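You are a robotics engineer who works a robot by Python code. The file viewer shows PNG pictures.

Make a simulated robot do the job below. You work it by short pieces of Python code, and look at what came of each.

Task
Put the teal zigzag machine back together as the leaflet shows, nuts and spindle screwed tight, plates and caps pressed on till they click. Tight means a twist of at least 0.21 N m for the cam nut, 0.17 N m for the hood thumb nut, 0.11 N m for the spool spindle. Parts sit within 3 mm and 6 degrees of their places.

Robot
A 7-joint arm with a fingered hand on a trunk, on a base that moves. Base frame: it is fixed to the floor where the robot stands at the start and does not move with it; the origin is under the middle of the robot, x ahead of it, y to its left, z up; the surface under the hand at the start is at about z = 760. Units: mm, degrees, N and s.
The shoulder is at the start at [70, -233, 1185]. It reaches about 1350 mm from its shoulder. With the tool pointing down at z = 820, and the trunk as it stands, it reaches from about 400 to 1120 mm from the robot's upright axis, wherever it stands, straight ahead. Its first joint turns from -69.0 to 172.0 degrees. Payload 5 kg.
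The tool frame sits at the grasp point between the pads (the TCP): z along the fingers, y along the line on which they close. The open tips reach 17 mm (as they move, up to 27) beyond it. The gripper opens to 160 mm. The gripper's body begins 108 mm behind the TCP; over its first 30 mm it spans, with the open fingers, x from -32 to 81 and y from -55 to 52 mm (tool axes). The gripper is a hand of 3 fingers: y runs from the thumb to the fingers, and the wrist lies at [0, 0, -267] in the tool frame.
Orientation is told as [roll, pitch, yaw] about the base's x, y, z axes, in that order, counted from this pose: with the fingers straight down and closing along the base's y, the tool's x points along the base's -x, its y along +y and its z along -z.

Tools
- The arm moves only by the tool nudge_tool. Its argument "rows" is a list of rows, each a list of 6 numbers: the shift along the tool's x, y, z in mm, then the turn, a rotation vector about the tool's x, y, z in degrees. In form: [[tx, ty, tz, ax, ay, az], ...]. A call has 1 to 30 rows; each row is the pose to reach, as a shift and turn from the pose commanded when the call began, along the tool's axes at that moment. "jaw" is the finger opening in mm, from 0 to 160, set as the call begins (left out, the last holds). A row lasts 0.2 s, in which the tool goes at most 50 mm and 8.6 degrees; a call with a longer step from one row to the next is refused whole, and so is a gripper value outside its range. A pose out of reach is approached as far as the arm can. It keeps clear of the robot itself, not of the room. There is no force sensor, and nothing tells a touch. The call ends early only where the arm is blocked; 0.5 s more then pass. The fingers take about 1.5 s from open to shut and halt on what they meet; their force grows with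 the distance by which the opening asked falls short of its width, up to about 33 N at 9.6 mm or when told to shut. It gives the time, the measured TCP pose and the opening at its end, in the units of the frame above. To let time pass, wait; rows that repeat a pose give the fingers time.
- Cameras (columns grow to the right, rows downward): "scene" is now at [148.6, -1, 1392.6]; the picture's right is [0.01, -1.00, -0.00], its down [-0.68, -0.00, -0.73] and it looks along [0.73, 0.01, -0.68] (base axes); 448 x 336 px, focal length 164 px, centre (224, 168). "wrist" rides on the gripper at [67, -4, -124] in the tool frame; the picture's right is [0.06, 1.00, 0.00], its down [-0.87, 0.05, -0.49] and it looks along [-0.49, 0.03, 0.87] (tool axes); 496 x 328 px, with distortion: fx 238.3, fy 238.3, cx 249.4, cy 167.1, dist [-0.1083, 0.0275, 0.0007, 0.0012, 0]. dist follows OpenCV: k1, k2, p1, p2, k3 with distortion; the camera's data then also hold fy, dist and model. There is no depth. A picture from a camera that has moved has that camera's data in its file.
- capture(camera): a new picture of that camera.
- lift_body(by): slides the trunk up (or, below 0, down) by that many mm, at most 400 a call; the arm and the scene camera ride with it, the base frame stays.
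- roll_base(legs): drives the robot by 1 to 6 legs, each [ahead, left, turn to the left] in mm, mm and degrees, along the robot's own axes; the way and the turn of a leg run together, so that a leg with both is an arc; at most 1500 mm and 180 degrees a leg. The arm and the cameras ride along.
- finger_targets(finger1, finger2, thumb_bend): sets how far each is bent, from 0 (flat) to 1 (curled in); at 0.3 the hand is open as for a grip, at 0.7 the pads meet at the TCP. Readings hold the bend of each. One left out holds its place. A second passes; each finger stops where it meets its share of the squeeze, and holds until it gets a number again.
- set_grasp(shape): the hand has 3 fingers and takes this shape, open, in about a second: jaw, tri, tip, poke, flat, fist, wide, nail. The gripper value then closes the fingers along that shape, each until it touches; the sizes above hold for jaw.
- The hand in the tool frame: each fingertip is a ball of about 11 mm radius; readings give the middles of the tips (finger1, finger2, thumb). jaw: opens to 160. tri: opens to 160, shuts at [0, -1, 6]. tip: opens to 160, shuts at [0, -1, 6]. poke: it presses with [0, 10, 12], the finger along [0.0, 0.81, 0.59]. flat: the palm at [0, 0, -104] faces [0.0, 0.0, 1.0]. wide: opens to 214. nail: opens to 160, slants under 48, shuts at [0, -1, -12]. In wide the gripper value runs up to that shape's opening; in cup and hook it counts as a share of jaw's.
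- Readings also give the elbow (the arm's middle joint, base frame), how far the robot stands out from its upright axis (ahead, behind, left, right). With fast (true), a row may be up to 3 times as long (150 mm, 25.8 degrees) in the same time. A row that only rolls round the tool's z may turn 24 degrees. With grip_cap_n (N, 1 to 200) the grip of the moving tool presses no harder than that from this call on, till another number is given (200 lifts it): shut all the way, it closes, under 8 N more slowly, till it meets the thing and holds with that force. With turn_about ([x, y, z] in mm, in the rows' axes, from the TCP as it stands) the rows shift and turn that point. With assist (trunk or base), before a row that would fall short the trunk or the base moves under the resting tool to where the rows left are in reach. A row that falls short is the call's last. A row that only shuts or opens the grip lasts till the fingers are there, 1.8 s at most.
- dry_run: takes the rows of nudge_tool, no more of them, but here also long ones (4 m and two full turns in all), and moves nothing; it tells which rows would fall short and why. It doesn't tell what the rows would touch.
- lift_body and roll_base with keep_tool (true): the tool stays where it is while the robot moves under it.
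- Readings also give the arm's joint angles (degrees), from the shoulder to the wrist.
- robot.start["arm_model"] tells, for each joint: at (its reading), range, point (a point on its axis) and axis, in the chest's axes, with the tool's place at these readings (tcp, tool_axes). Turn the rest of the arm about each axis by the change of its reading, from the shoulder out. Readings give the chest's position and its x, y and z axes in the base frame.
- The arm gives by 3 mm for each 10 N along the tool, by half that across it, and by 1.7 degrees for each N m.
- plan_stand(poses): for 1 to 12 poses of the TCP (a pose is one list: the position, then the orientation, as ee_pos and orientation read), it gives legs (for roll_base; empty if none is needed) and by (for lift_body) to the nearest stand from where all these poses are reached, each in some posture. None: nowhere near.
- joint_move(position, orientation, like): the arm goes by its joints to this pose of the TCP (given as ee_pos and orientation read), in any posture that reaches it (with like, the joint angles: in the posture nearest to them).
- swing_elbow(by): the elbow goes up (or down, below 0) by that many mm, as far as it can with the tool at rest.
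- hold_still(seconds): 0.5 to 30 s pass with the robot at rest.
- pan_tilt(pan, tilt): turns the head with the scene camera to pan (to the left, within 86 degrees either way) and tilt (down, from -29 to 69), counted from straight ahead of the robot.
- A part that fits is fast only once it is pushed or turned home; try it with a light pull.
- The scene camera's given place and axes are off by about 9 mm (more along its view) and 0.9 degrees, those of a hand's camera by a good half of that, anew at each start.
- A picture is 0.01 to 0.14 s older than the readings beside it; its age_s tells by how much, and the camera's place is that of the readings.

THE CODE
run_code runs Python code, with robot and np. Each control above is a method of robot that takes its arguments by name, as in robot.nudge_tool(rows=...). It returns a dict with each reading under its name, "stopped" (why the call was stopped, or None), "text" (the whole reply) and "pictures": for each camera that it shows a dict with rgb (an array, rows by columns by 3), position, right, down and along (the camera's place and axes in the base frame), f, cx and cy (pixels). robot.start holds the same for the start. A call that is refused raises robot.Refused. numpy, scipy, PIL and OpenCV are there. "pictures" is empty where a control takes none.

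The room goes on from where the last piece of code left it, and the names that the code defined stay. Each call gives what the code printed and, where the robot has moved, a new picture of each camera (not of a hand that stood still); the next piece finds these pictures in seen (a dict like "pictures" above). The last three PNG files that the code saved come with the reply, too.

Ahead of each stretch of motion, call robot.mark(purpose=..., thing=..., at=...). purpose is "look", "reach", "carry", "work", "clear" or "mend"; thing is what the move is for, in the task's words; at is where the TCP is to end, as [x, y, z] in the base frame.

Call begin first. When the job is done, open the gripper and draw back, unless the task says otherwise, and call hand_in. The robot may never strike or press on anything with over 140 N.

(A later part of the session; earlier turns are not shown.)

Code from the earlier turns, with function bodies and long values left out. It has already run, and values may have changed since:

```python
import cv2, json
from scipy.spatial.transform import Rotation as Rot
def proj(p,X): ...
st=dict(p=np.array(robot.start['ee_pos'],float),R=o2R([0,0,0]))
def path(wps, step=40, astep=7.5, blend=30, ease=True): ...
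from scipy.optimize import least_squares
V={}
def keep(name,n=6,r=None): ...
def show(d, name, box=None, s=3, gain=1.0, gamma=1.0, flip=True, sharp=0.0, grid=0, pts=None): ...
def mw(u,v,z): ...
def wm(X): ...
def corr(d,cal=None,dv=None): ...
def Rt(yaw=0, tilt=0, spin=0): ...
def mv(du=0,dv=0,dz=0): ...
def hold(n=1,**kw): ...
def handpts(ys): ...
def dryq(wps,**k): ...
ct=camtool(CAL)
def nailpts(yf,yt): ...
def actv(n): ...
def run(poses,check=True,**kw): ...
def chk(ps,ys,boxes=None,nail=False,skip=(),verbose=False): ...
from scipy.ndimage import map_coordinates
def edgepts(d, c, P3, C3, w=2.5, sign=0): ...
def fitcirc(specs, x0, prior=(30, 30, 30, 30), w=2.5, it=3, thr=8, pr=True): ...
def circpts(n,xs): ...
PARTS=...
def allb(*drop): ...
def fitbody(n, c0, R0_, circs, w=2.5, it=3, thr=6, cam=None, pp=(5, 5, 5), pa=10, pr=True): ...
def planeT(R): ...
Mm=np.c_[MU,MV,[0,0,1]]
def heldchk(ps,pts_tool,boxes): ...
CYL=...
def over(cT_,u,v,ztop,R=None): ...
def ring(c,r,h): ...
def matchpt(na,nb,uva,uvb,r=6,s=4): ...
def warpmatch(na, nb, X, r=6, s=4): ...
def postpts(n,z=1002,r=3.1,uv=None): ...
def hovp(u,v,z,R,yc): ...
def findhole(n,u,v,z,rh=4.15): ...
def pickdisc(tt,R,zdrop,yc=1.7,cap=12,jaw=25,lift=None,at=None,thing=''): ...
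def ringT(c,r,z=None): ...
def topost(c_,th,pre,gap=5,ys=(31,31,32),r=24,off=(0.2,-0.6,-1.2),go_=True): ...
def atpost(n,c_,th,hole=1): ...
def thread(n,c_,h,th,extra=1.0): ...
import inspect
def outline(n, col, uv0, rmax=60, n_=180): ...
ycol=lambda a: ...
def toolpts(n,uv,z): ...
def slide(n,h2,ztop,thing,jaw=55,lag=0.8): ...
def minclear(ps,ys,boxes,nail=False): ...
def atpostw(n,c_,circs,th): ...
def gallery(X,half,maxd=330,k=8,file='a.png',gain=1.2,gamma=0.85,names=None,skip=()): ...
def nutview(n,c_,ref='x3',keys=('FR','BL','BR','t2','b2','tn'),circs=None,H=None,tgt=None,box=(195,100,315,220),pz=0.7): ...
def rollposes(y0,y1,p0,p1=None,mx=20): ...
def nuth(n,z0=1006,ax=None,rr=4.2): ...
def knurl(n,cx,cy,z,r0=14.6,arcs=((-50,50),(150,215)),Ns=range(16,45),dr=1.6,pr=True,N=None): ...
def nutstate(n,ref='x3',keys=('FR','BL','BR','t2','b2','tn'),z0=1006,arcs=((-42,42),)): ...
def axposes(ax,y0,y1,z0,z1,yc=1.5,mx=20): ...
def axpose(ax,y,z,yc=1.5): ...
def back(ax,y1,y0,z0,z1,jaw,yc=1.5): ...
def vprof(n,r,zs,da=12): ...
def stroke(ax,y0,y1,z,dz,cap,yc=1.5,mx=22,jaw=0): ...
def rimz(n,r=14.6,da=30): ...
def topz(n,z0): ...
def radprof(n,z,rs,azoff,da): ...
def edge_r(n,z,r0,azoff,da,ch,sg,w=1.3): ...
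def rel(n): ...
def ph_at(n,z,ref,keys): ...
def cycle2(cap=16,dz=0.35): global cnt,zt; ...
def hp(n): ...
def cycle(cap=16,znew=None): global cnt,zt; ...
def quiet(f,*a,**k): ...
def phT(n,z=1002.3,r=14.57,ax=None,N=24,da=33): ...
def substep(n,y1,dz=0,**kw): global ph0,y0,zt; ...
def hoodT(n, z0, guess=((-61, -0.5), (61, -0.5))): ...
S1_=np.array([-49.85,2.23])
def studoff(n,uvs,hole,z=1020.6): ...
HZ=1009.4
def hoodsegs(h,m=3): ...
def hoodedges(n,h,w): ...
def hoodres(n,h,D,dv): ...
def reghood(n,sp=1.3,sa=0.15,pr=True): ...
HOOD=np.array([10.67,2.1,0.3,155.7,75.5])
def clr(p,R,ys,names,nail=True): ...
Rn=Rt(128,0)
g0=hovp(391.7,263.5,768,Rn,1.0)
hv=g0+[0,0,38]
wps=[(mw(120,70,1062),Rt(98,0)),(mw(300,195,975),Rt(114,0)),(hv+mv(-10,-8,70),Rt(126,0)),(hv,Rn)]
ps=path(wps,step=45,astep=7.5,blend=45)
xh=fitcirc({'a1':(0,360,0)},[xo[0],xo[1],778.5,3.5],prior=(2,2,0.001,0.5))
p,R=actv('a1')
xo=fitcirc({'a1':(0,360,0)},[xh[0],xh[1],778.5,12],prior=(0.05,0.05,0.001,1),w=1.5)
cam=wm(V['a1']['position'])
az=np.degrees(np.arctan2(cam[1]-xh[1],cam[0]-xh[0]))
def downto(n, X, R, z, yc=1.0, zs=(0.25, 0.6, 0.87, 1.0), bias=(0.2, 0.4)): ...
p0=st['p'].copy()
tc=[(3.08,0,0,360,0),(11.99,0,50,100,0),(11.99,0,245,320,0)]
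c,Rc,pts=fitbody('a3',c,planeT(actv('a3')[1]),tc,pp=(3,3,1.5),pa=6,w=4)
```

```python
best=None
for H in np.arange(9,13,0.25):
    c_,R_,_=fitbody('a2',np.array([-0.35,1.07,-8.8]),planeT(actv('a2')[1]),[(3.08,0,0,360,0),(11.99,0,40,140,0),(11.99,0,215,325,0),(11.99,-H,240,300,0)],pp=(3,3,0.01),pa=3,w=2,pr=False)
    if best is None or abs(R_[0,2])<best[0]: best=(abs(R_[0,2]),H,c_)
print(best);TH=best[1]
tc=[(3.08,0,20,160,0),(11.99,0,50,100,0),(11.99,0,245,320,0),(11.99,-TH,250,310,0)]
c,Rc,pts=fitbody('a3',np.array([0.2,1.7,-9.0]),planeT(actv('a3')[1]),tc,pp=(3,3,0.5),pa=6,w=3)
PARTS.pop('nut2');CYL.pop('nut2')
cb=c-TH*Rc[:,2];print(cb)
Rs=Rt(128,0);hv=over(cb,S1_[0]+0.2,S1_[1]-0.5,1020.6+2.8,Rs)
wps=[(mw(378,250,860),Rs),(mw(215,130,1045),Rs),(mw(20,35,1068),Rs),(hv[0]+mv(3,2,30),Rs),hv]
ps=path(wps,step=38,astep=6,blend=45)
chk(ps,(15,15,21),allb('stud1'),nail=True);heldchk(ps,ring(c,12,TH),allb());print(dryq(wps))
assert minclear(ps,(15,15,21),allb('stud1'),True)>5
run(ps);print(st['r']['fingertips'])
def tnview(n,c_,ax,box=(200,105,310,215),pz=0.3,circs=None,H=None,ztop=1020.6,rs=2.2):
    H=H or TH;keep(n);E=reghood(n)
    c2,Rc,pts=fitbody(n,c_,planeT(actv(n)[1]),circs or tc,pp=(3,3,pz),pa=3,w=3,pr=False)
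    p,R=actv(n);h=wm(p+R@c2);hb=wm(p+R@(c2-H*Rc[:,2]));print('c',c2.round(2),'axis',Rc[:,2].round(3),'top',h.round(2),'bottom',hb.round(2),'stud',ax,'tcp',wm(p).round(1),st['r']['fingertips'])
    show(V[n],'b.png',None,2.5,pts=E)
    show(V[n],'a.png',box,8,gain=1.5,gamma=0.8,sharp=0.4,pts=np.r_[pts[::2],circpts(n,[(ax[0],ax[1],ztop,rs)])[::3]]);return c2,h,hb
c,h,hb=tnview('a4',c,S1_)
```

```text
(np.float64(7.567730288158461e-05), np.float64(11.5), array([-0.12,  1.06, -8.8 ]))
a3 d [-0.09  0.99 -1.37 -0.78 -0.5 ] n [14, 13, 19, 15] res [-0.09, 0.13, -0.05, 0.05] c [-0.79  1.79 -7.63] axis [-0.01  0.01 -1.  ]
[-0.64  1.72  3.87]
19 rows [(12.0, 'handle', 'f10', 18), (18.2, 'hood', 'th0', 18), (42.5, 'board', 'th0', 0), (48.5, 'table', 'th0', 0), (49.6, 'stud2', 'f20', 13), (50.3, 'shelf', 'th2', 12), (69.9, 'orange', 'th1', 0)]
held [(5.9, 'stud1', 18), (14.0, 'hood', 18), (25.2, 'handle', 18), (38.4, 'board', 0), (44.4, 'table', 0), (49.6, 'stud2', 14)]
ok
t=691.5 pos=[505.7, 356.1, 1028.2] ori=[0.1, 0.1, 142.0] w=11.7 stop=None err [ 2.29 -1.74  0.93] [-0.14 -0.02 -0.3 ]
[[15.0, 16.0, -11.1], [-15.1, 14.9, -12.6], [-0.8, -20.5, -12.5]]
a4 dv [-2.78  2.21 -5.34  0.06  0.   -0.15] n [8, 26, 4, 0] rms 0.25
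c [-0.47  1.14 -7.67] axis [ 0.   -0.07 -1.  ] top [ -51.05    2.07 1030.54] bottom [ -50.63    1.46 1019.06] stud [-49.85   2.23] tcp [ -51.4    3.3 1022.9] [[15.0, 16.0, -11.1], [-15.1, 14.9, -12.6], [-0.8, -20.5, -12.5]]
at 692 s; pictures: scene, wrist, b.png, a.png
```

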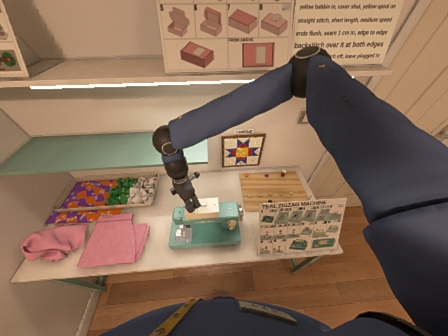

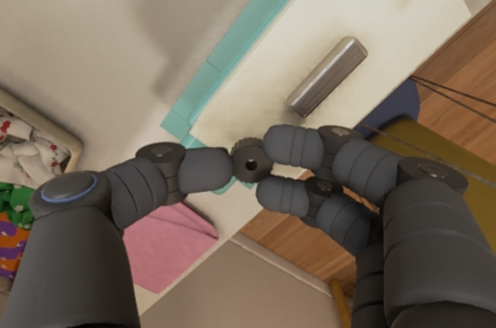

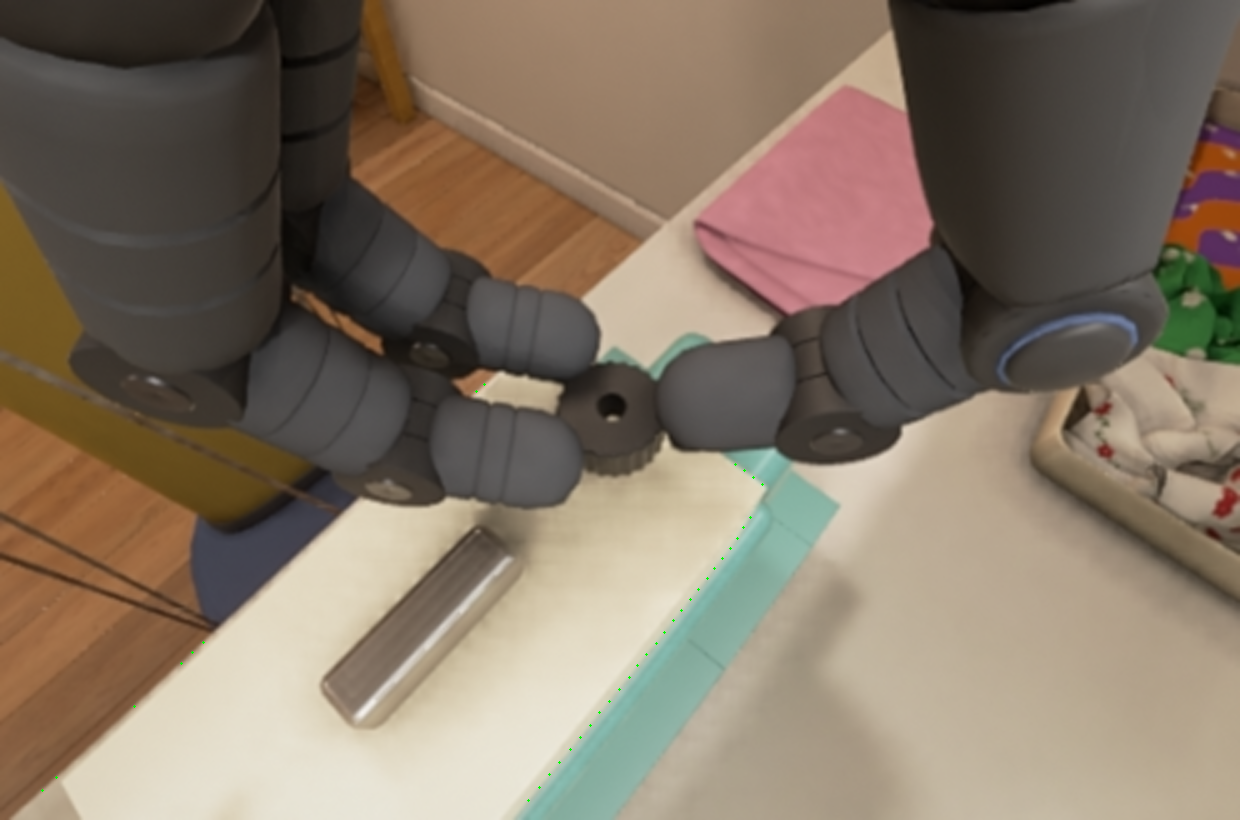

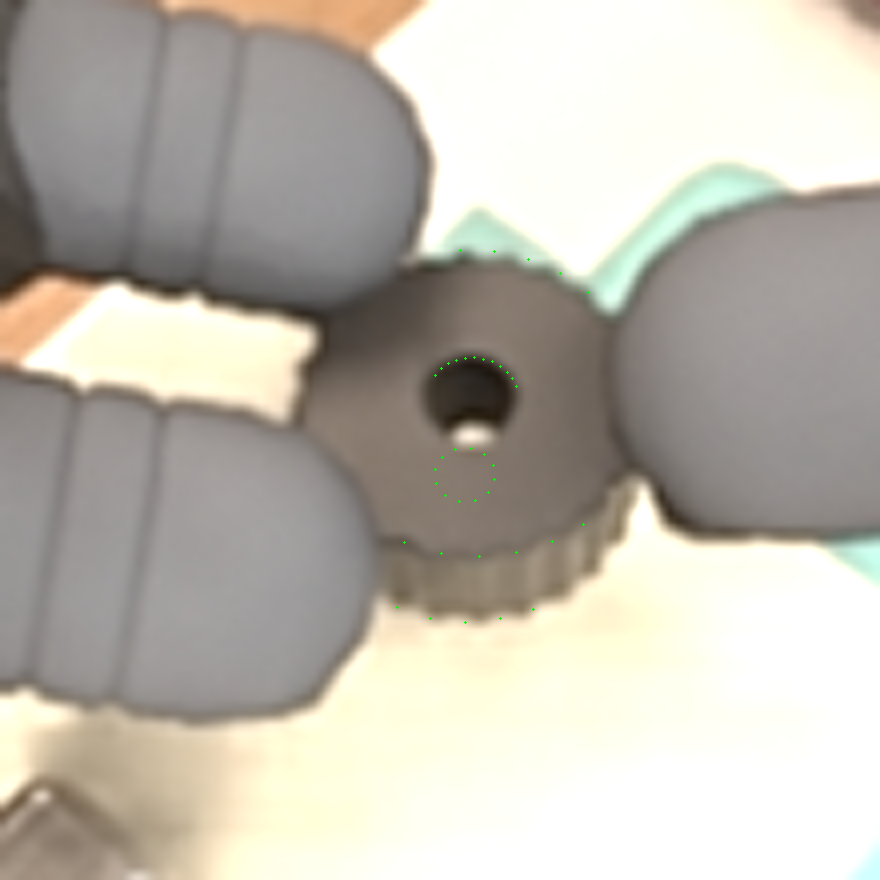

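```python
def handmask(n,extra=()):
    d=V[n];t=d['tips'];nail=t[0][2]<-5
    P_,r_,nm=nailpts(0.5*(t[0][1]+t[1][1]),t[2][1]) if nail else handpts((t[0][1],t[1][1],t[2][1]))
    P_=P_[:63];r_=r_[:63]+3.5
    for q,rq in extra: P_=np.vstack([P_,q]);r_=np.r_[r_,rq]
    M=np.zeros((328,496),np.uint8);dirs=np.array([[np.cos(a_)*np.cos(b_),np.sin(a_)*np.cos(b_),np.sin(b_)] for a_ in np.linspace(0,6.28,12) for b_ in (-1,-0.5,0,0.5,1)])
    al=np.array(ct['along']);pc=np.array(ct['position'])
    for q,rq in zip(P_,r_):
        S=q+rq*dirs;cosv=((S-pc)@al)/np.linalg.norm(S-pc,axis=1)
        if cosv.min()<0.5: continue
        cv2.fillConvexPoly(M,cv2.convexHull(proj(ct,S).round().astype(np.int32)),1)
    g=cv2.GaussianBlur(d['f32'].mean(2),(0,0),1)
    M[200:,:135]=1;M[200:,350:]=1
    return M>0
def hoodsegs(h,cp=None,m=3):
    cu,cv,ya,L,W=h;c_,s_=np.cos(np.radians(ya)),np.sin(np.radians(ya));out=[]
    zs=[HZ]*4
    if cp is not None:
        x=c_*(cp[0]-cu)+s_*(cp[1]-cv);y=-s_*(cp[0]-cu)+c_*(cp[1]-cv)
        zs=[955.8 if o>0 else HZ for o in (-y-W/2,y-W/2,-x-L/2,x-L/2)]
    for z,(x0,y0,x1,y1,k) in zip(zs,((-L/2+m,-W/2,L/2-m,-W/2,50),(-L/2+m,W/2,L/2-m,W/2,50),(-L/2,-W/2+m,-L/2,W/2-m,26),(L/2,-W/2+m,L/2,W/2-m,26))):
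        t=np.linspace(0,1,k);x=x0+(x1-x0)*t;y=y0+(y1-y0)*t;out.append(np.array([mw(cu+c_*a_-s_*b_,cv+s_*a_+c_*b_,z) for a_,b_ in zip(x,y)]))
    return out
def reghood(n,sp=1.3,sa=0.15,pr=True,extra=((np.array([0,1,-3.]),16),)):
    d=V[n];d['dv']=np.zeros(6);M=handmask(n,extra);S=hoodsegs(HOOD,wm(d['position']))
    for w in (4,2,1.2):
        cam=corr(d);D=[]
        for P3 in S:
            uv=proj(cam,P3);dd=P3-cam['position'];vis=(uv[:,0]>5)&(uv[:,0]<490)&(uv[:,1]>5)&(uv[:,1]<322)&((dd@np.array(cam['along']))>0.5*np.linalg.norm(dd,axis=1))
            vis[vis]&=~M[uv[vis,1].round().astype(int),uv[vis,0].round().astype(int)]
            if vis.sum()<2: D.append((np.zeros((0,3)),np.zeros((0,2)),np.zeros((0,2))));continue
            i0=np.where(vis)[0];e,nn,m=edgepts(d,cam,P3[i0[0]:i0[-1]+1],mw(HOOD[0],HOOD[1],HZ),w,-1);ok=(m>8)&vis[i0[0]:i0[-1]+1];D.append((P3[i0[0]:i0[-1]+1][ok],e[ok],nn[ok]))
        f=lambda x:np.concatenate([((proj(corr(d,None,x),P3)-e)*nn).sum(1) for P3,e,nn in D if len(P3)])
        s=least_squares(lambda x:np.r_[f(x)/0.5,x[:3]/sp,x[3:]/sa],d['dv'],loss='soft_l1');d['dv']=s.x
    if pr: print(n,'dv',s.x.round(2),'n',[len(q[0]) for q in D],'rms %.2f'%np.sqrt(np.mean(f(s.x)**2)))
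    return np.vstack([q[1] for q in D])
E=reghood('a4');show(V['a4'],'b.png',None,2.5,pts=E)
tc=[(3.08,0,-10,190,0),(11.99,0,55,100,0),(11.99,0,245,325,0),(11.99,-TH,245,325,0)]
c,Rc,pts=fitbody('a4',np.array([-0.2,1.3,-8.8]),planeT(actv('a4')[1]),tc,pp=(3,3,0.3),pa=3,w=3);p,R=actv('a4');print(wm(p+R@c),wm(p+R@(c-TH*Rc[:,2])),wm(p))
```

```text
a4 dv [ 0.02 -1.04 -2.49 -0.09  0.   -0.1 ] n [27, 32, 0, 2] rms 0.09
a4 d [ 0.07 -0.14 -0.31 -0.15  2.9 ] n [20, 12, 20, 20] res [-0.17, 0.36, -0.1, 0.08] c [-0.06  1.23 -8.49] axis [-0.   -0.05 -1.  ]
[ -46.52    4.04 1034.12] [ -46.14    3.59 1022.63] [ -47.21    5.07 1025.63]
at 692 s; pictures: b.png
```

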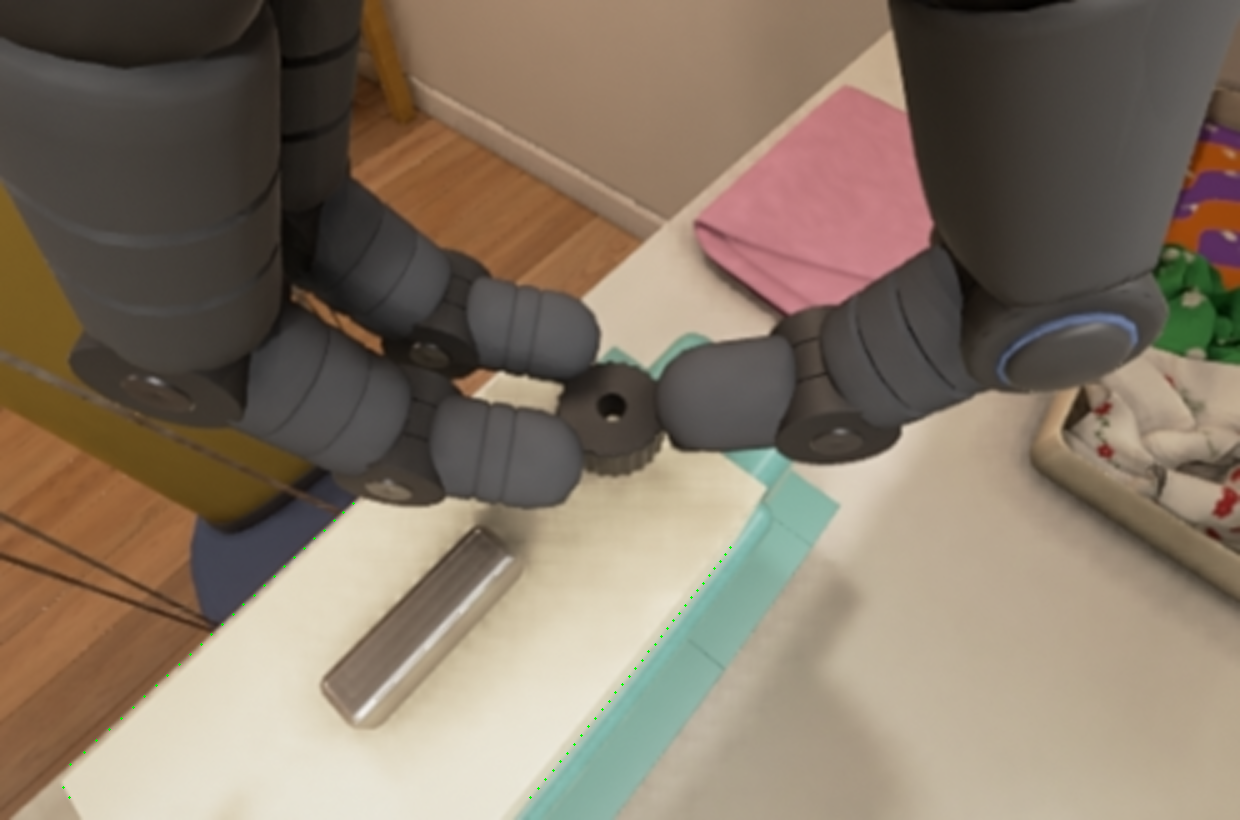

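```python
def reghood(n,sp=1.3,sa=0.15,pr=True):
    d=V[n];d['dv']=np.zeros(6);S=hoodsegs(HOOD,wm(d['position']),m=2);a_=d['f32']
    samp=lambda Q:np.stack([map_coordinates(a_[...,k],Q[:,::-1].T,order=1,mode='nearest') for k in range(3)],-1)
    for w in (4,2,1.2):
        cam=corr(d);D=[]
        for P3 in S:
            uv=proj(cam,P3);dd=P3-cam['position'];vis=(uv[:,0]>5)&(uv[:,0]<490)&(uv[:,1]>3)&(uv[:,1]<322)&((dd@np.array(cam['along']))>0.5*np.linalg.norm(dd,axis=1))
            if vis.sum()<2: D.append((np.zeros((0,3)),np.zeros((0,2)),np.zeros((0,2))));continue
            i0=np.where(vis)[0];Q=P3[i0[0]:i0[-1]+1];e,nn,m=edgepts(d,cam,Q,mw(HOOD[0],HOOD[1],HZ),w,-1)
            i_=samp(e-2*nn);o_=samp(e+2.5*nn);fing=(np.abs(o_[:,0]-o_[:,2])<16)&(np.abs(o_[:,0]-o_[:,1])<12)&(o_.mean(1)<140)
            ok=(m>8)&(i_.mean(1)>150)&(i_[:,0]>i_[:,2])&~fing;D.append((Q[ok],e[ok],nn[ok]))
        f=lambda x:np.concatenate([((proj(corr(d,None,x),P3)-e)*nn).sum(1) for P3,e,nn in D if len(P3)])
        s=least_squares(lambda x:np.r_[f(x)/0.4,x[:3]/sp,x[3:]/sa],d['dv'],loss='soft_l1');d['dv']=s.x
    if pr: print(n,'dv',s.x.round(2),'n',[len(q[0]) for q in D],'res',[round(float(np.median(((proj(corr(d),P3)-e)*nn).sum(1))),2) if len(P3) else None for P3,e,nn in D])
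    return np.vstack([q[1] for q in D])
for n in ('z7','z8'): reghood(n);print(wm(actv(n)[0]).round(2),wm(V[n]['meas'][0]).round(2))
E=reghood('a4');p,R=actv('a4');print(wm(p+R@c),wm(p+R@(c-TH*Rc[:,2])),wm(p),wm(V['a4']['meas'][0]),wm(st['p']))
hb_=np.array([mw(u,v,z) for u in (-12.6,34.5) for v in (-3.7,8.5) for z in (HZ,1023.2)])
show(V['a4'],'b.png',(160,20,400,200),5,pts=np.r_[E,proj(corr(V['a4']),np.array([mw(u,40.0+0.005*u,HZ) for u in range(-66,80,6)])),proj(corr(V['a4']),hb_)],sharp=0.5)
```

```text
z7 dv [-0.53  0.34 -0.3   0.05  0.12 -0.1 ] n [44, 48, 26, 2] res [0.01, 0.01, -0.04, -0.03]
[ 10.48   2.32 997.33] [ 10.11   0.27 996.2 ]
z8 dv [-0.9  -0.17 -0.62  0.2   0.23 -0.09] n [35, 50, 26, 25] res [-0.05, -0.05, 0.07, 0.06]
[  11.6     2.94 1058.51] [  11.91    2.49 1058.6 ]
a4 dv [ 3.83  0.96 -1.24 -0.06  1.25  0.06] n [17, 32, 4, 3] res [-0.07, -0.05, 0.35, 0.2]
[ -48.07    5.68 1036.61] [ -47.75    5.   1025.14] [ -48.8     6.53 1028.11] [ -47.96    5.27 1028.2 ] [ -50.2     3.48 1027.27]
at 692 s; pictures: b.png
```

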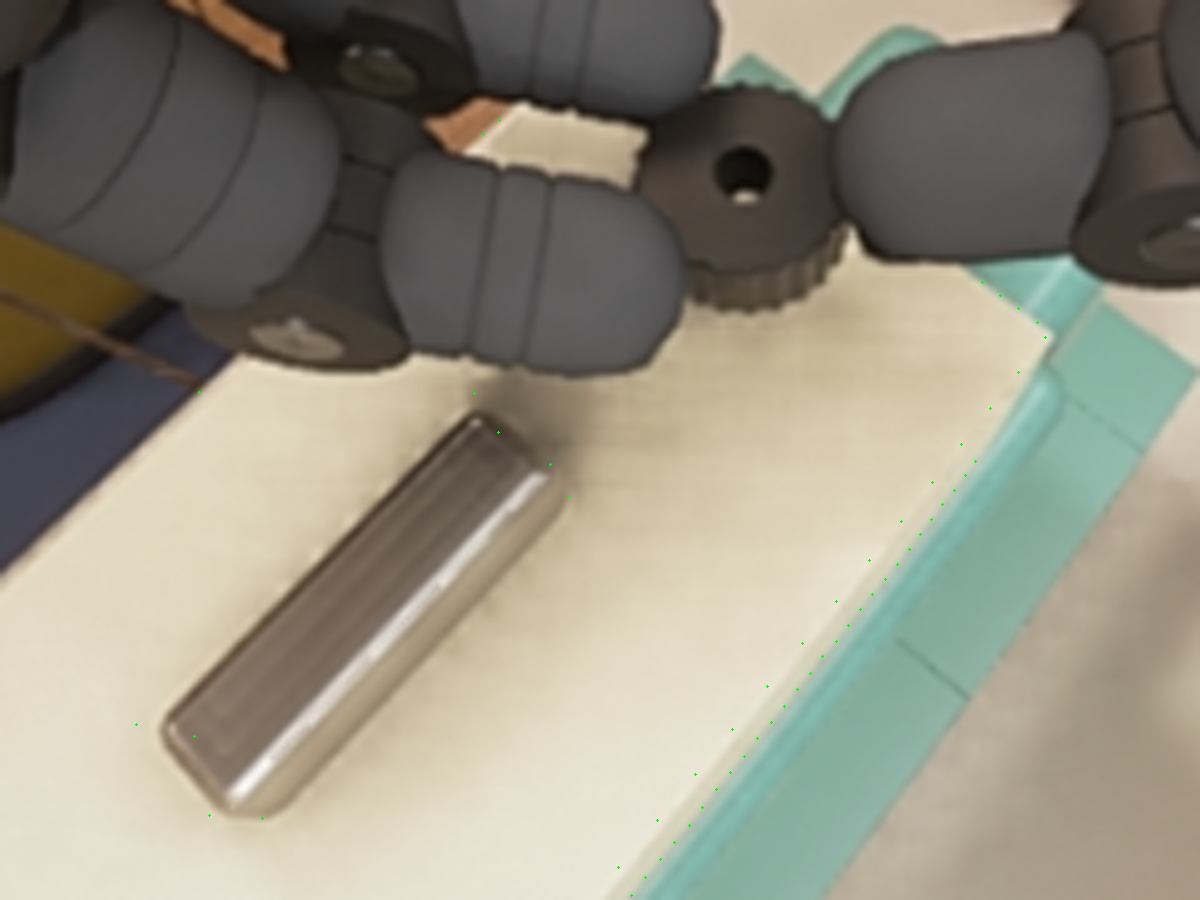

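```python
def reghood(n,sp=1.3,sa=0.15,pr=True):
    d=V[n];d['dv']=np.zeros(6);S=hoodsegs(HOOD,None,m=2);Sb=hoodsegs(HOOD,wm(d['position']),m=2);a_=d['f32']
    samp=lambda Q:np.stack([map_coordinates(a_[...,k],[Q[...,1],Q[...,0]],order=3,mode='nearest') for k in range(3)],-1)
    for w in (4,2,1.2):
        cam=corr(d);D=[]
        for P3,Pb in zip(S,Sb):
            uv=proj(cam,P3);dd=P3-cam['position'];vis=(uv[:,0]>5)&(uv[:,0]<490)&(uv[:,1]>3)&(uv[:,1]<322)&((dd@np.array(cam['along']))>0.5*np.linalg.norm(dd,axis=1))
            if vis.sum()<2: D.append((np.zeros((0,3)),np.zeros((0,2)),np.zeros((0,2))));continue
            i0=np.where(vis)[0];Q=P3[i0[0]:i0[-1]+1];e,nn,m=edgepts(d,cam,Q,mw(HOOD[0],HOOD[1],HZ),w,-1)
            i_=samp(e-2*nn);o_=samp(e+2.5*nn);fing=(np.abs(o_[:,0]-o_[:,2])<16)&(np.abs(o_[:,0]-o_[:,1])<12)&(o_.mean(1)<140)
            ok=(m>8)&(i_.mean(1)>150)&(i_[:,0]>i_[:,2])&~fing
            if Pb[0,2]<1000:
                s_=np.arange(-w-3,w+3,0.125);A=samp(proj(cam,Q)[:,None]+nn[:,None]*s_[None,:,None]);g=A[...,:2].mean(2);gr=g[:,8:]-g[:,:-8]
                cream=(A[...,0]>A[...,1]-4)&(A.mean(2)>120)&(A[...,0]>A[...,2]+8);bad=cv2.dilate((~cream).astype(np.uint8),np.ones((1,29)))[:,4:-4]>0
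                gr=np.where(bad|(np.abs(s_[4:-4])>w)[None],0,-gr);i=gr.argmax(1);r_=np.arange(len(i))
                ok=(gr.max(1)>3)&(gr[r_,np.minimum(i+2,gr.shape[1]-1)]>0)&(gr[r_,np.maximum(i-2,0)]>0);e=proj(cam,Q)+nn*s_[4:-4][i][:,None]
            D.append((Q[ok],e[ok],nn[ok]))
        f=lambda x:np.concatenate([((proj(corr(d,None,x),P3)-e)*nn).sum(1) for P3,e,nn in D if len(P3)])
        rob=lambda r:np.sign(r)*np.sqrt(np.log1p(r*r))
        s=least_squares(lambda x:np.r_[rob(f(x)/(0.5*w**0.5)),x[:3]/sp,x[3:]/sa],d['dv']);d['dv']=s.x
    if pr: print(n,'dv',s.x.round(2),'n',[len(q[0]) for q in D],'res',[round(float(np.median(((proj(corr(d),P3)-e)*nn).sum(1))),2) if len(P3) else None for P3,e,nn in D])
    return np.vstack([q[1] for q in D])
for n in ('z7','z8'): reghood(n);print(wm(actv(n)[0]).round(2),wm(V[n]['meas'][0]).round(2))
E=reghood('a4');p,R=actv('a4');print(wm(p+R@c),wm(p+R@(c-TH*Rc[:,2])),wm(p),wm(V['a4']['meas'][0]),wm(st['p']))
show(V['a4'],'b.png',(160,20,400,200),5,pts=np.r_[E,proj(corr(V['a4']),hb_)],sharp=0.5)
```

```text
z7 dv [-0.6   0.32 -0.3   0.06  0.09 -0.1 ] n [44, 48, 26, 2] res [0.01, -0.03, 0.05, -0.02]
[ 10.48   2.32 997.33] [ 10.11   0.27 996.2 ]
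z8 dv [-1.21  0.03 -0.48  0.14  0.12 -0.07] n [38, 50, 26, 25] res [-0.04, -0.04, 0.07, 0.07]
[  11.51    2.85 1058.55] [  11.91    2.49 1058.6 ]
a4 dv [-0.   -0.86 -1.98 -0.04 -0.05 -0.09] n [16, 24, 0, 3] res [-0.05, -0.04, None, -0.02]
[ -46.75    4.17 1034.61] [ -46.38    3.74 1023.13] [ -47.44    5.21 1026.13] [ -47.96    5.27 1028.2 ] [ -50.2     3.48 1027.27]
at 692 s; pictures: b.png
```

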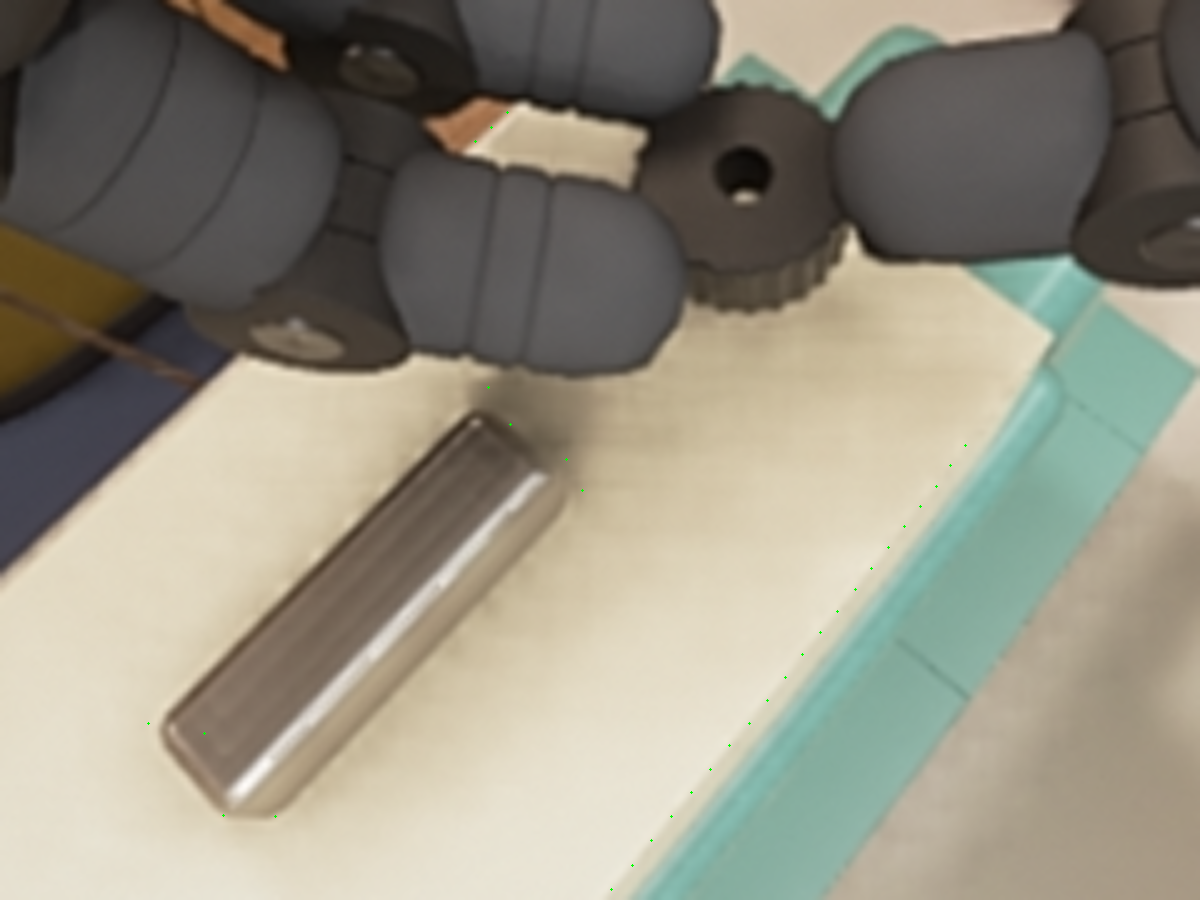

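```python
src_=inspect.getsource(reghood).replace("def reghood(n,sp=1.3,sa=0.15,pr=True):","def reghood(n,sp=1.3,sa=0.15,pr=True,rmax=190):").replace("vis=(uv[:,0]>5)","vis=(np.hypot(uv[:,0]-249,uv[:,1]-167)<rmax)&(uv[:,0]>5)").replace("for w in (4,2,1.2):","for w in (5,4,2,1.2):").replace("S=hoodsegs(HOOD,None,m=2)","S=hoodsegs(HOOD,None,m=1.5)")
exec(src_);SRC_REG=src_
E=reghood('a4');p,R=actv('a4');print(wm(p+R@c),wm(p+R@(c-TH*Rc[:,2])),wm(p),wm(V['a4']['meas'][0]),wm(st['p']))
show(V['a4'],'b.png',(160,20,400,200),5,pts=np.r_[E,proj(corr(V['a4']),hb_)],sharp=0.5)
```

```text
a4 dv [-0.57  1.18 -1.92  0.05 -0.03 -0.1 ] n [3, 24, 5, 0] res [-0.24, -0.03, 0.03, None]
[ -49.06    4.14 1034.74] [ -48.71    3.71 1023.25] [ -49.77    5.18 1026.26] [ -47.96    5.27 1028.2 ] [ -50.2     3.48 1027.27]
at 692 s; pictures: b.png
```

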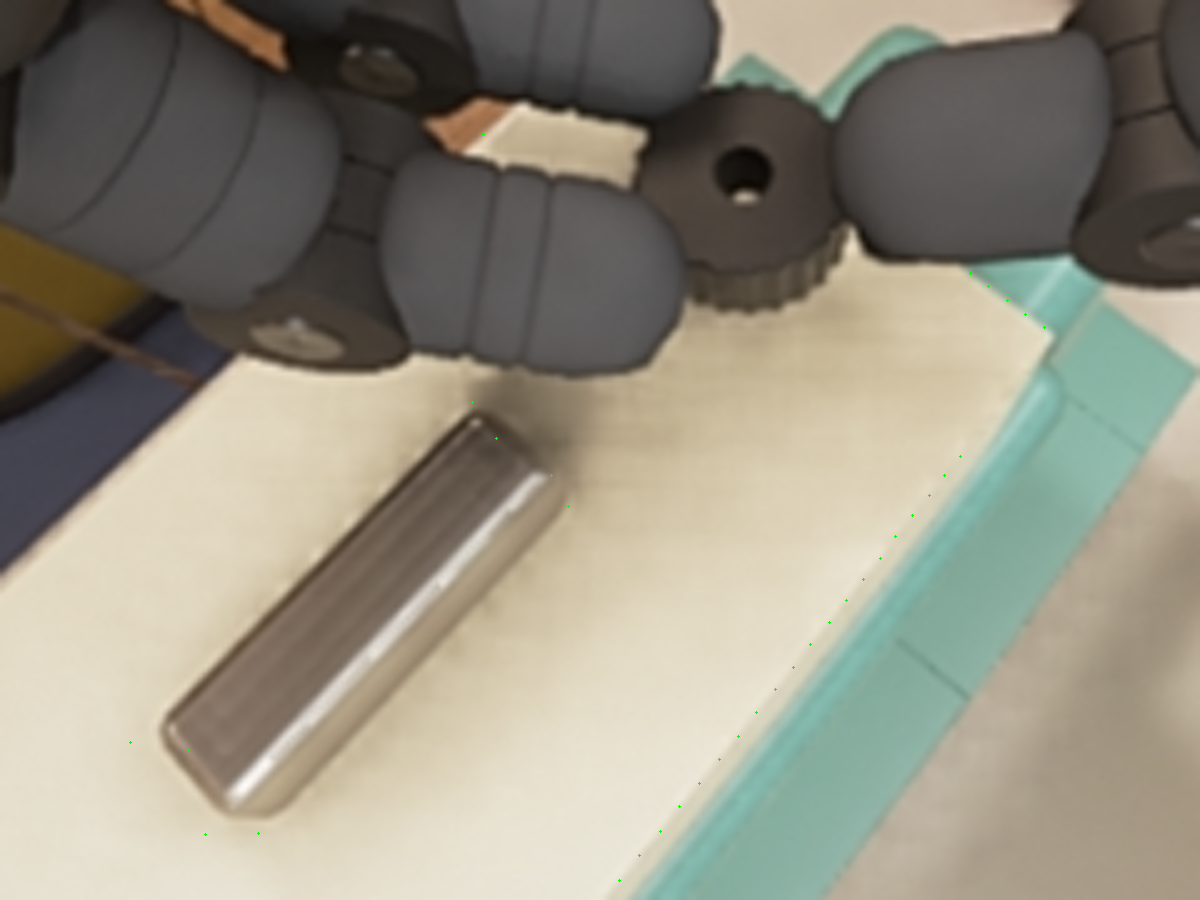

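```python
from scipy.spatial import ConvexHull
def hframe(h):
    return mw(h[0],h[1],h[5]),Mm@Rot.from_euler('xyz',[h[6],h[7],h[2]],degrees=True).as_matrix()
print(Mm@np.array([1,0,0]),mv(1,0,0))
def handle_sil(h,g,cam,k=40):
    # g: length,width,height,r ; silhouette polygon of a rounded box, as 3D points with outward image normals
    o,Rm=hframe(h);Lh,Wh,Hh,r=g;C=np.array([o+Rm@np.array([sx*(Lh/2-r),sy*(Wh/2-r),z]) for sx in (-1,1) for sy in (-1,1) for z in (r,Hh-r)])
    uv=proj(cam,C);hull=ConvexHull(uv).vertices;return C,hull
def sil_pts(h,g,cam,pairs):
    o,Rm=hframe(h);Lh,Wh,Hh,r=g;C=np.array([o+Rm@np.array([sx*(Lh/2-r),sy*(Wh/2-r),z]) for sx in (-1,1) for sy in (-1,1) for z in (r,Hh-r)]);out=[]
    for i,j,t in pairs:
        Q=C[i]+np.outer(t,C[j]-C[i]);nn=np.cross(C[j]-C[i],C[i]-cam['position']);nn/=np.linalg.norm(nn);nn*=np.sign(nn@(C[i]-C.mean(0)));out.append(Q+r*nn)
    return out
def hedges(n,h,g,w):
    d=V[n];cam=corr(d);C,hull=handle_sil(h,g,cam);D=[]
    for i,j in zip(hull,np.roll(hull,-1)):
        Lp=np.linalg.norm(np.diff(proj(cam,C[[i,j]]),axis=0))
        if Lp<9 or (i%2==0 and j%2==0): continue
        t=np.linspace(0.05,0.95,max(4,int(Lp/4)));Q=sil_pts(h,g,cam,[(i,j,t)])[0];e,nn,m=edgepts(d,cam,Q,C.mean(0),w,1);ok=m>12
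        D.append(((i,j,t[ok]),e[ok],nn[ok]))
    return D
def hsegs(h,m=1.5):
    o,Rm=hframe(h);L,W=h[3],h[4];out=[]
    for (x0,y0,x1,y1,k) in ((-L/2+m,-W/2,L/2-m,-W/2,50),(-L/2+m,W/2,L/2-m,W/2,50),(-L/2,-W/2+m,-L/2,W/2-m,26),(L/2,-W/2+m,L/2,W/2-m,26)):
        t=np.linspace(0,1,k);out.append(o+np.c_[x0+(x1-x0)*t,y0+(y1-y0)*t,0*t]@Rm.T)
    return out
def tedges(n,h,w,rmax=260):
    d=V[n];cam=corr(d);a_=d['f32'];D=[];o,Rm=hframe(h);q=Rm.T@(cam['position']-o);side=[-q[1]>h[4]/2,q[1]>h[4]/2,-q[0]>h[3]/2,q[0]>h[3]/2]
    samp=lambda Q:np.stack([map_coordinates(a_[...,k],[Q[...,1],Q[...,0]],order=3,mode='nearest') for k in range(3)],-1)
    for k,P3 in enumerate(hsegs(h)):
        uv=proj(cam,P3);dd=P3-cam['position'];vis=(np.hypot(uv[:,0]-249,uv[:,1]-167)<rmax)&(uv[:,0]>5)&(uv[:,0]<490)&(uv[:,1]>3)&(uv[:,1]<322)&((dd@np.array(cam['along']))>0.5*np.linalg.norm(dd,axis=1))
        if vis.sum()<2: continue
        i0=np.where(vis)[0];idx=np.arange(i0[0],i0[-1]+1);Q=P3[idx];e,nn,m=edgepts(d,cam,Q,o,w,-1)
        i_=samp(e-2*nn);o_=samp(e+2.5*nn);fing=(np.abs(o_[:,0]-o_[:,2])<16)&(np.abs(o_[:,0]-o_[:,1])<12)&(o_.mean(1)<140)
        ok=(m>8)&(i_.mean(1)>150)&(i_[:,0]>i_[:,2])&~fing
        if side[k]:
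            s_=np.arange(-w-3,w+3,0.125);A=samp(proj(cam,Q)[:,None]+nn[:,None]*s_[None,:,None]);g=A[...,:2].mean(2);gr=g[:,8:]-g[:,:-8]
            cream=(A[...,0]>A[...,1]-4)&(A.mean(2)>120)&(A[...,0]>A[...,2]+8);bad=cv2.dilate((~cream).astype(np.uint8),np.ones((1,29)))[:,4:-4]>0
            gr=np.where(bad|(np.abs(s_[4:-4])>w)[None],0,-gr);i=gr.argmax(1);r_=np.arange(len(i))
            ok=(gr.max(1)>3)&(gr[r_,np.minimum(i+2,gr.shape[1]-1)]>0)&(gr[r_,np.maximum(i-2,0)]>0);e=proj(cam,Q)+nn*s_[4:-4][i][:,None]
        if ok.any(): D.append((k,idx[ok],e[ok],nn[ok]))
    return D
def hres(n,h,g,dv,Dt,Dh):
    cam=corr(V[n],None,dv);S=hsegs(h);r1=[((proj(cam,S[k][idx])-e)*nn).sum(1) for k,idx,e,nn in Dt]
    r2=[((proj(cam,sil_pts(h,g,cam,[pr_])[0])-e)*nn).sum(1) for pr_,e,nn in Dh if len(e)];return r1,r2
rob=lambda r:np.sign(r)*np.sqrt(np.log1p(r*r))
h0=np.array([10.67,2.1,0.3,155.7,75.5,HZ,0,0]);g0_=np.array([46.7,12.2,13.8,2.3]);h,g=h0.copy(),g0_.copy();names=('z7','z8','a4')
V['a4']['dv']=np.array([-0.3,0.3,-0.5,0,0,0])
for w in (4,3,1.5):
    E_={n:(tedges(n,h,w),hedges(n,h,g,w)) for n in names}
    def F(x):
        h_=h0+np.r_[0,0,0,x[0],x[1],0,x[2],x[3]];g_=g0_+x[4:8];out=[x[:2]/1.0,x[2:4]/0.3,x[4:8]/1.0]
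        for i,n in enumerate(names):
            dv=x[8+6*i:14+6*i];r1,r2=hres(n,h_,g_,dv,*E_[n]);out+=[rob(r/0.6)*min(1,(12/len(r))**0.5) for r in r1+r2]+[dv[:3]/1.3,dv[3:]/0.15]
        return np.concatenate(out)
    s=least_squares(F,np.r_[h[3:5]-h0[3:5],h[6:8],g-g0_,np.concatenate([V[n]['dv'] for n in names])]);x=s.x
    h=h0+np.r_[0,0,0,x[0],x[1],0,x[2],x[3]];g=g0_+x[4:8]
    for i,n in enumerate(names): V[n]['dv']=x[8+6*i:14+6*i]
print(h.round(2),g.round(2))
for n in names:
    r1,r2=hres(n,h,g,V[n]['dv'],*E_[n]);print(n,V[n]['dv'].round(2),[(q[0],len(r),round(float(np.median(r)),2)) for q,r in zip(E_[n][0],r1)],[(len(r),round(float(np.median(r)),2)) for r in r2])
p,R=actv('a4');print(wm(p+R@c),wm(p+R@(c-TH*Rc[:,2])),wm(p))
show(V['a4'],'b.png',None,2.5,pts=np.vstack([q[2] for q in E_['a4'][0]]+[q[1] for q in E_['a4'][1]]),sharp=0.5)
```

```text
[ 0.25 -0.97  0.  ] [ 0.25 -0.97  0.  ]
[  10.67    2.1     0.3   156.28   76.02 1009.4     0.16    0.15] [45.54  9.49 14.76  0.71]
z7 [-0.78  0.31  0.52  0.01 -0.03 -0.09] [(0, 43, -0.04), (1, 48, 0.09), (2, 26, -0.11), (3, 2, 0.04)] [(4, 0.4), (4, 1.49), (1, 0.76), (19, 0.08)]
z8 [-1.46  0.11  0.64  0.06  0.02 -0.04] [(0, 38, -0.14), (1, 50, 0.12), (2, 26, -0.0), (3, 25, 0.0)] [(4, 0.04), (14, 0.17)]
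a4 [ 0.33  0.45 -1.66 -0.06  0.09 -0.1 ] [(0, 16, 0.16), (1, 24, -0.13)] [(1, -0.34), (4, -0.11), (22, -0.34), (3, -0.27)]
[ -47.98    4.54 1035.05] [ -47.61    4.09 1023.56] [ -48.67    5.56 1026.56]
at 692 s; pictures: b.png
```

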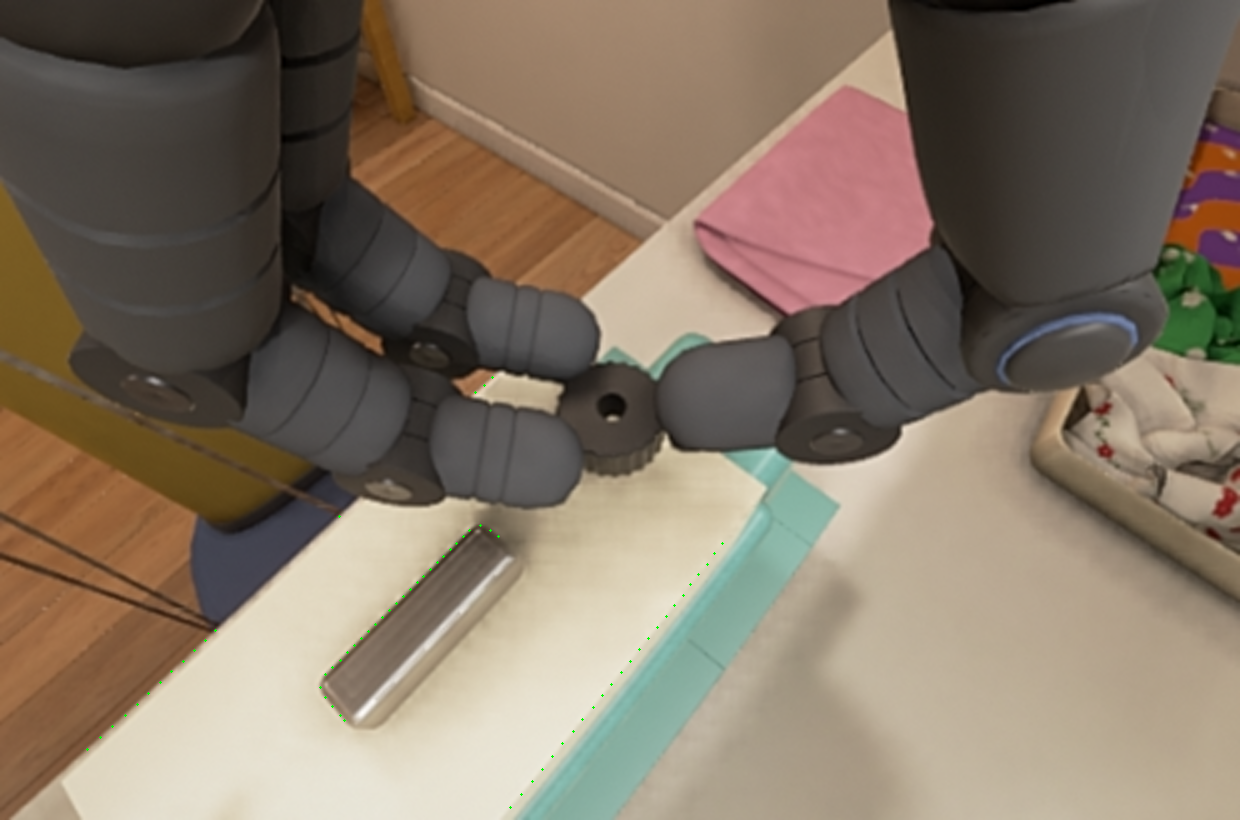

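```python
p1=st['p']+mv(-1.0,-1.5,0)
run([(p1+[0,0,-z],Rs) for z in (1.5,3.5)])
def tnview(n,c_,ax,box=(215,125,290,200),pz=0.3,circs=None,H=None,ztop=1020.6,rs=2.2,s=12):
    H=H or TH;keep(n);E=reghood(n)
    c2,Rc,pts=fitbody(n,c_,planeT(actv(n)[1]),circs or tc,pp=(3,3,pz),pa=3,w=3,pr=False)
    p,R=actv(n);h=wm(p+R@c2);hb=wm(p+R@(c2-H*Rc[:,2]));print('c',c2.round(2),'axis',Rc[:,2].round(3),'top',h.round(2),'bottom',hb.round(2),'stud',ax,'tcp',wm(p).round(1),'meas',wm(V[n]['meas'][0]).round(1),st['r']['fingertips'])
    show(V[n],'a.png',box,s,gain=1.3,gamma=0.8,sharp=0.4,pts=np.r_[pts[::2],circpts(n,[(ax[0],ax[1],ztop,rs)])[::3]]);return c2,h,hb
c,h_,hb=tnview('a5',c,S1_)
```

```text
t=692.3 pos=[503.3, 359.1, 1023.2] ori=[0.1, 0.1, 142.0] w=11.7 stop=None err [ 1.59  0.67 -0.57] [-0.14 -0.02 -0.3 ]
a5 dv [-0.15  1.55 -1.26  0.04 -0.04 -0.09] n [5, 21, 5, 0] res [-0.22, -0.03, 0.06, None]
c [-0.11  1.2  -8.39] axis [ 0.   -0.05 -1.  ] top [ -51.43    2.32 1031.01] bottom [ -51.09    1.93 1019.52] stud [-49.85   2.23] tcp [ -52.1    3.4 1022.6] meas [ -51.5    3.7 1023.2] [[15.0, 16.0, -11.1], [-15.1, 14.9, -12.6], [-0.8, -20.5, -12.5]]
at 692 s; pictures: scene, wrist, a.png
```

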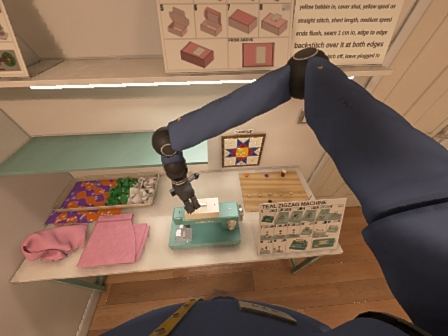

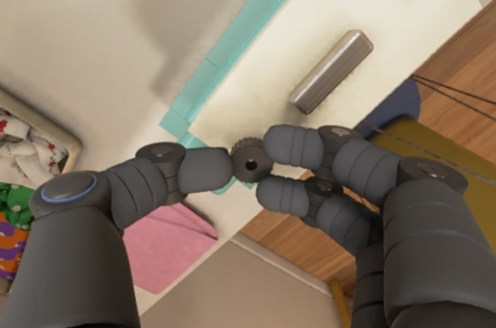

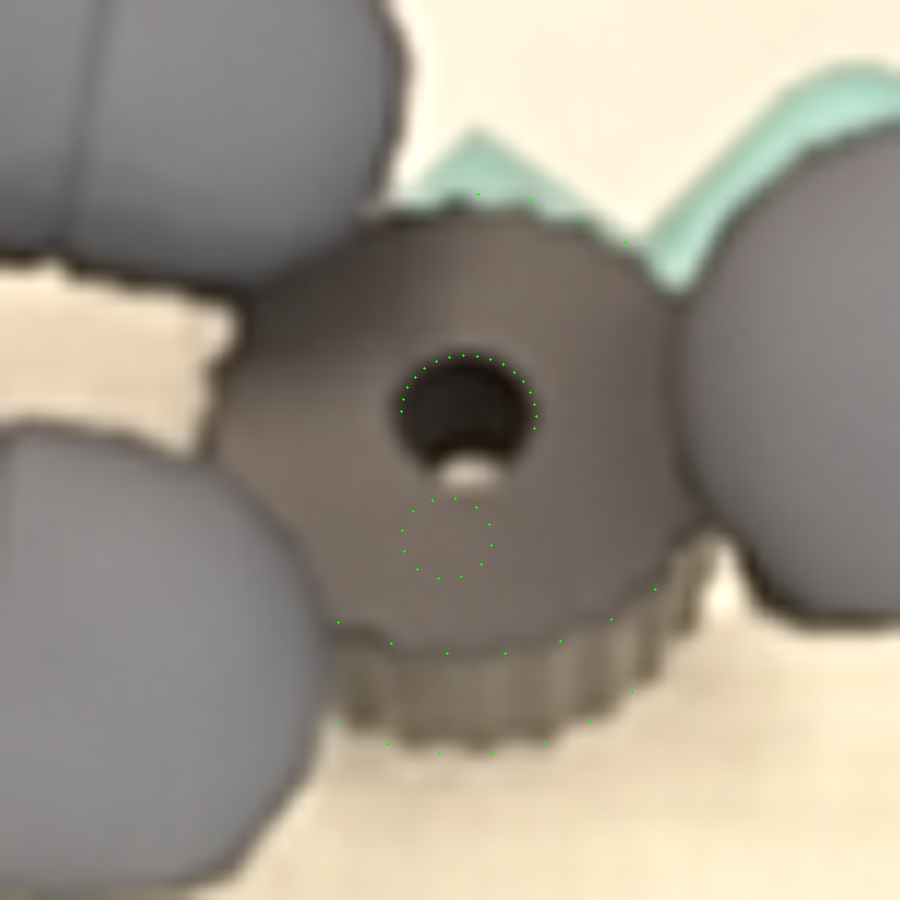

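```python
for n in ('a3','a4','a5'):
    a_=V[n]['f32'];print(n);print(a_[157:164,247:256].mean(2).round().astype(int))
print(V['a4']['f32'][128:132,245:255].mean((0,1)),V['a5']['f32'][128:132,245:255].mean((0,1)))
```

```text
a3
[[50 49 49 49 48 48 48 48 48]
 [49 49 48 48 47 47 47 47 47]
 [49 48 49 53 54 52 50 46 46]
 [48 46 51 60 64 60 52 40 41]
 [41 33 38 48 50 45 36 21 26]
 [26 13 14 19 19 17 12  6 10]
 [12  4  4  3  3  3  3  4  5]]
a4
[[ 65  65  66  66  67  68  68  69  69]
 [ 66  67  69  70  71  72  69  69  69]
 [ 67  77  94 103 106  97  75  68  70]
 [ 62  84 116 137 141 118  73  58  66]
 [ 41  52  77  92  95  71  39  36  53]
 [ 22  21  28  34  35  23  19  24  37]
 [ 16  16  15  14  15  17  21  24  29]]
a5
[[ 64  64  65  65  66  67  68  68  68]
 [ 65  67  68  69  70  70  69  69  69]
 [ 65  73  84  91  94  88  71  67  69]
 [ 60  74  98 113 116  98  65  56  66]
 [ 40  45  63  75  77  58  33  33  51]
 [ 21  18  23  28  28  19  16  21  32]
 [ 15  14  13  13  14  15  17  20  24]]
[187.62 172.09 140.88] [180.99 164.83 135.11]
at 692 s; pictures: none, as the robot has not moved
```

```python
p1=st['p']+mv(1.1,0.3,0)
run([(p1+[0,0,-z],Rs) for z in (0.3,1.6,3.2)])
c,h_,hb=tnview('a6',c,S1_);print(V['a6']['f32'][157:164,247:256].mean(2).round().astype(int))
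```

```text
t=693.2 pos=[504.1, 358.1, 1020.4] ori=[0.1, 0.1, 142.0] w=11.7 stop=None err [ 1.83  0.66 -0.17] [-0.14 -0.02 -0.3 ]
a6 dv [-0.6   0.68  0.38  0.04  0.02 -0.03] n [4, 23, 3, 0] res [-0.02, -0.06, -0.01, None]
c [ 0.08  1.37 -8.06] axis [ 0.03 -0.03 -1.  ] top [ -49.4     2.47 1028.53] bottom [ -49.47    2.05 1017.04] stud [-49.85   2.23] tcp [ -50.3    3.5 1020.5] meas [ -50.3    4.2 1020.4] [[14.7, 15.5, -12.4], [-15.1, 14.9, -12.6], [-0.8, -20.5, -12.5]]
[[66 67 68 69 69 70 70 71 71]
 [68 68 68 67 67 68 70 71 72]
 [65 62 57 51 48 51 55 62 69]
 [55 42 29 21 18 19 24 37 54]
 [37 24 14  9  6  7 10 19 33]
 [21 16 16 16 14 15 15 17 22]
 [16 16 16 17 16 16 18 18 20]]
at 693 s; pictures: scene, wrist, a.png
```

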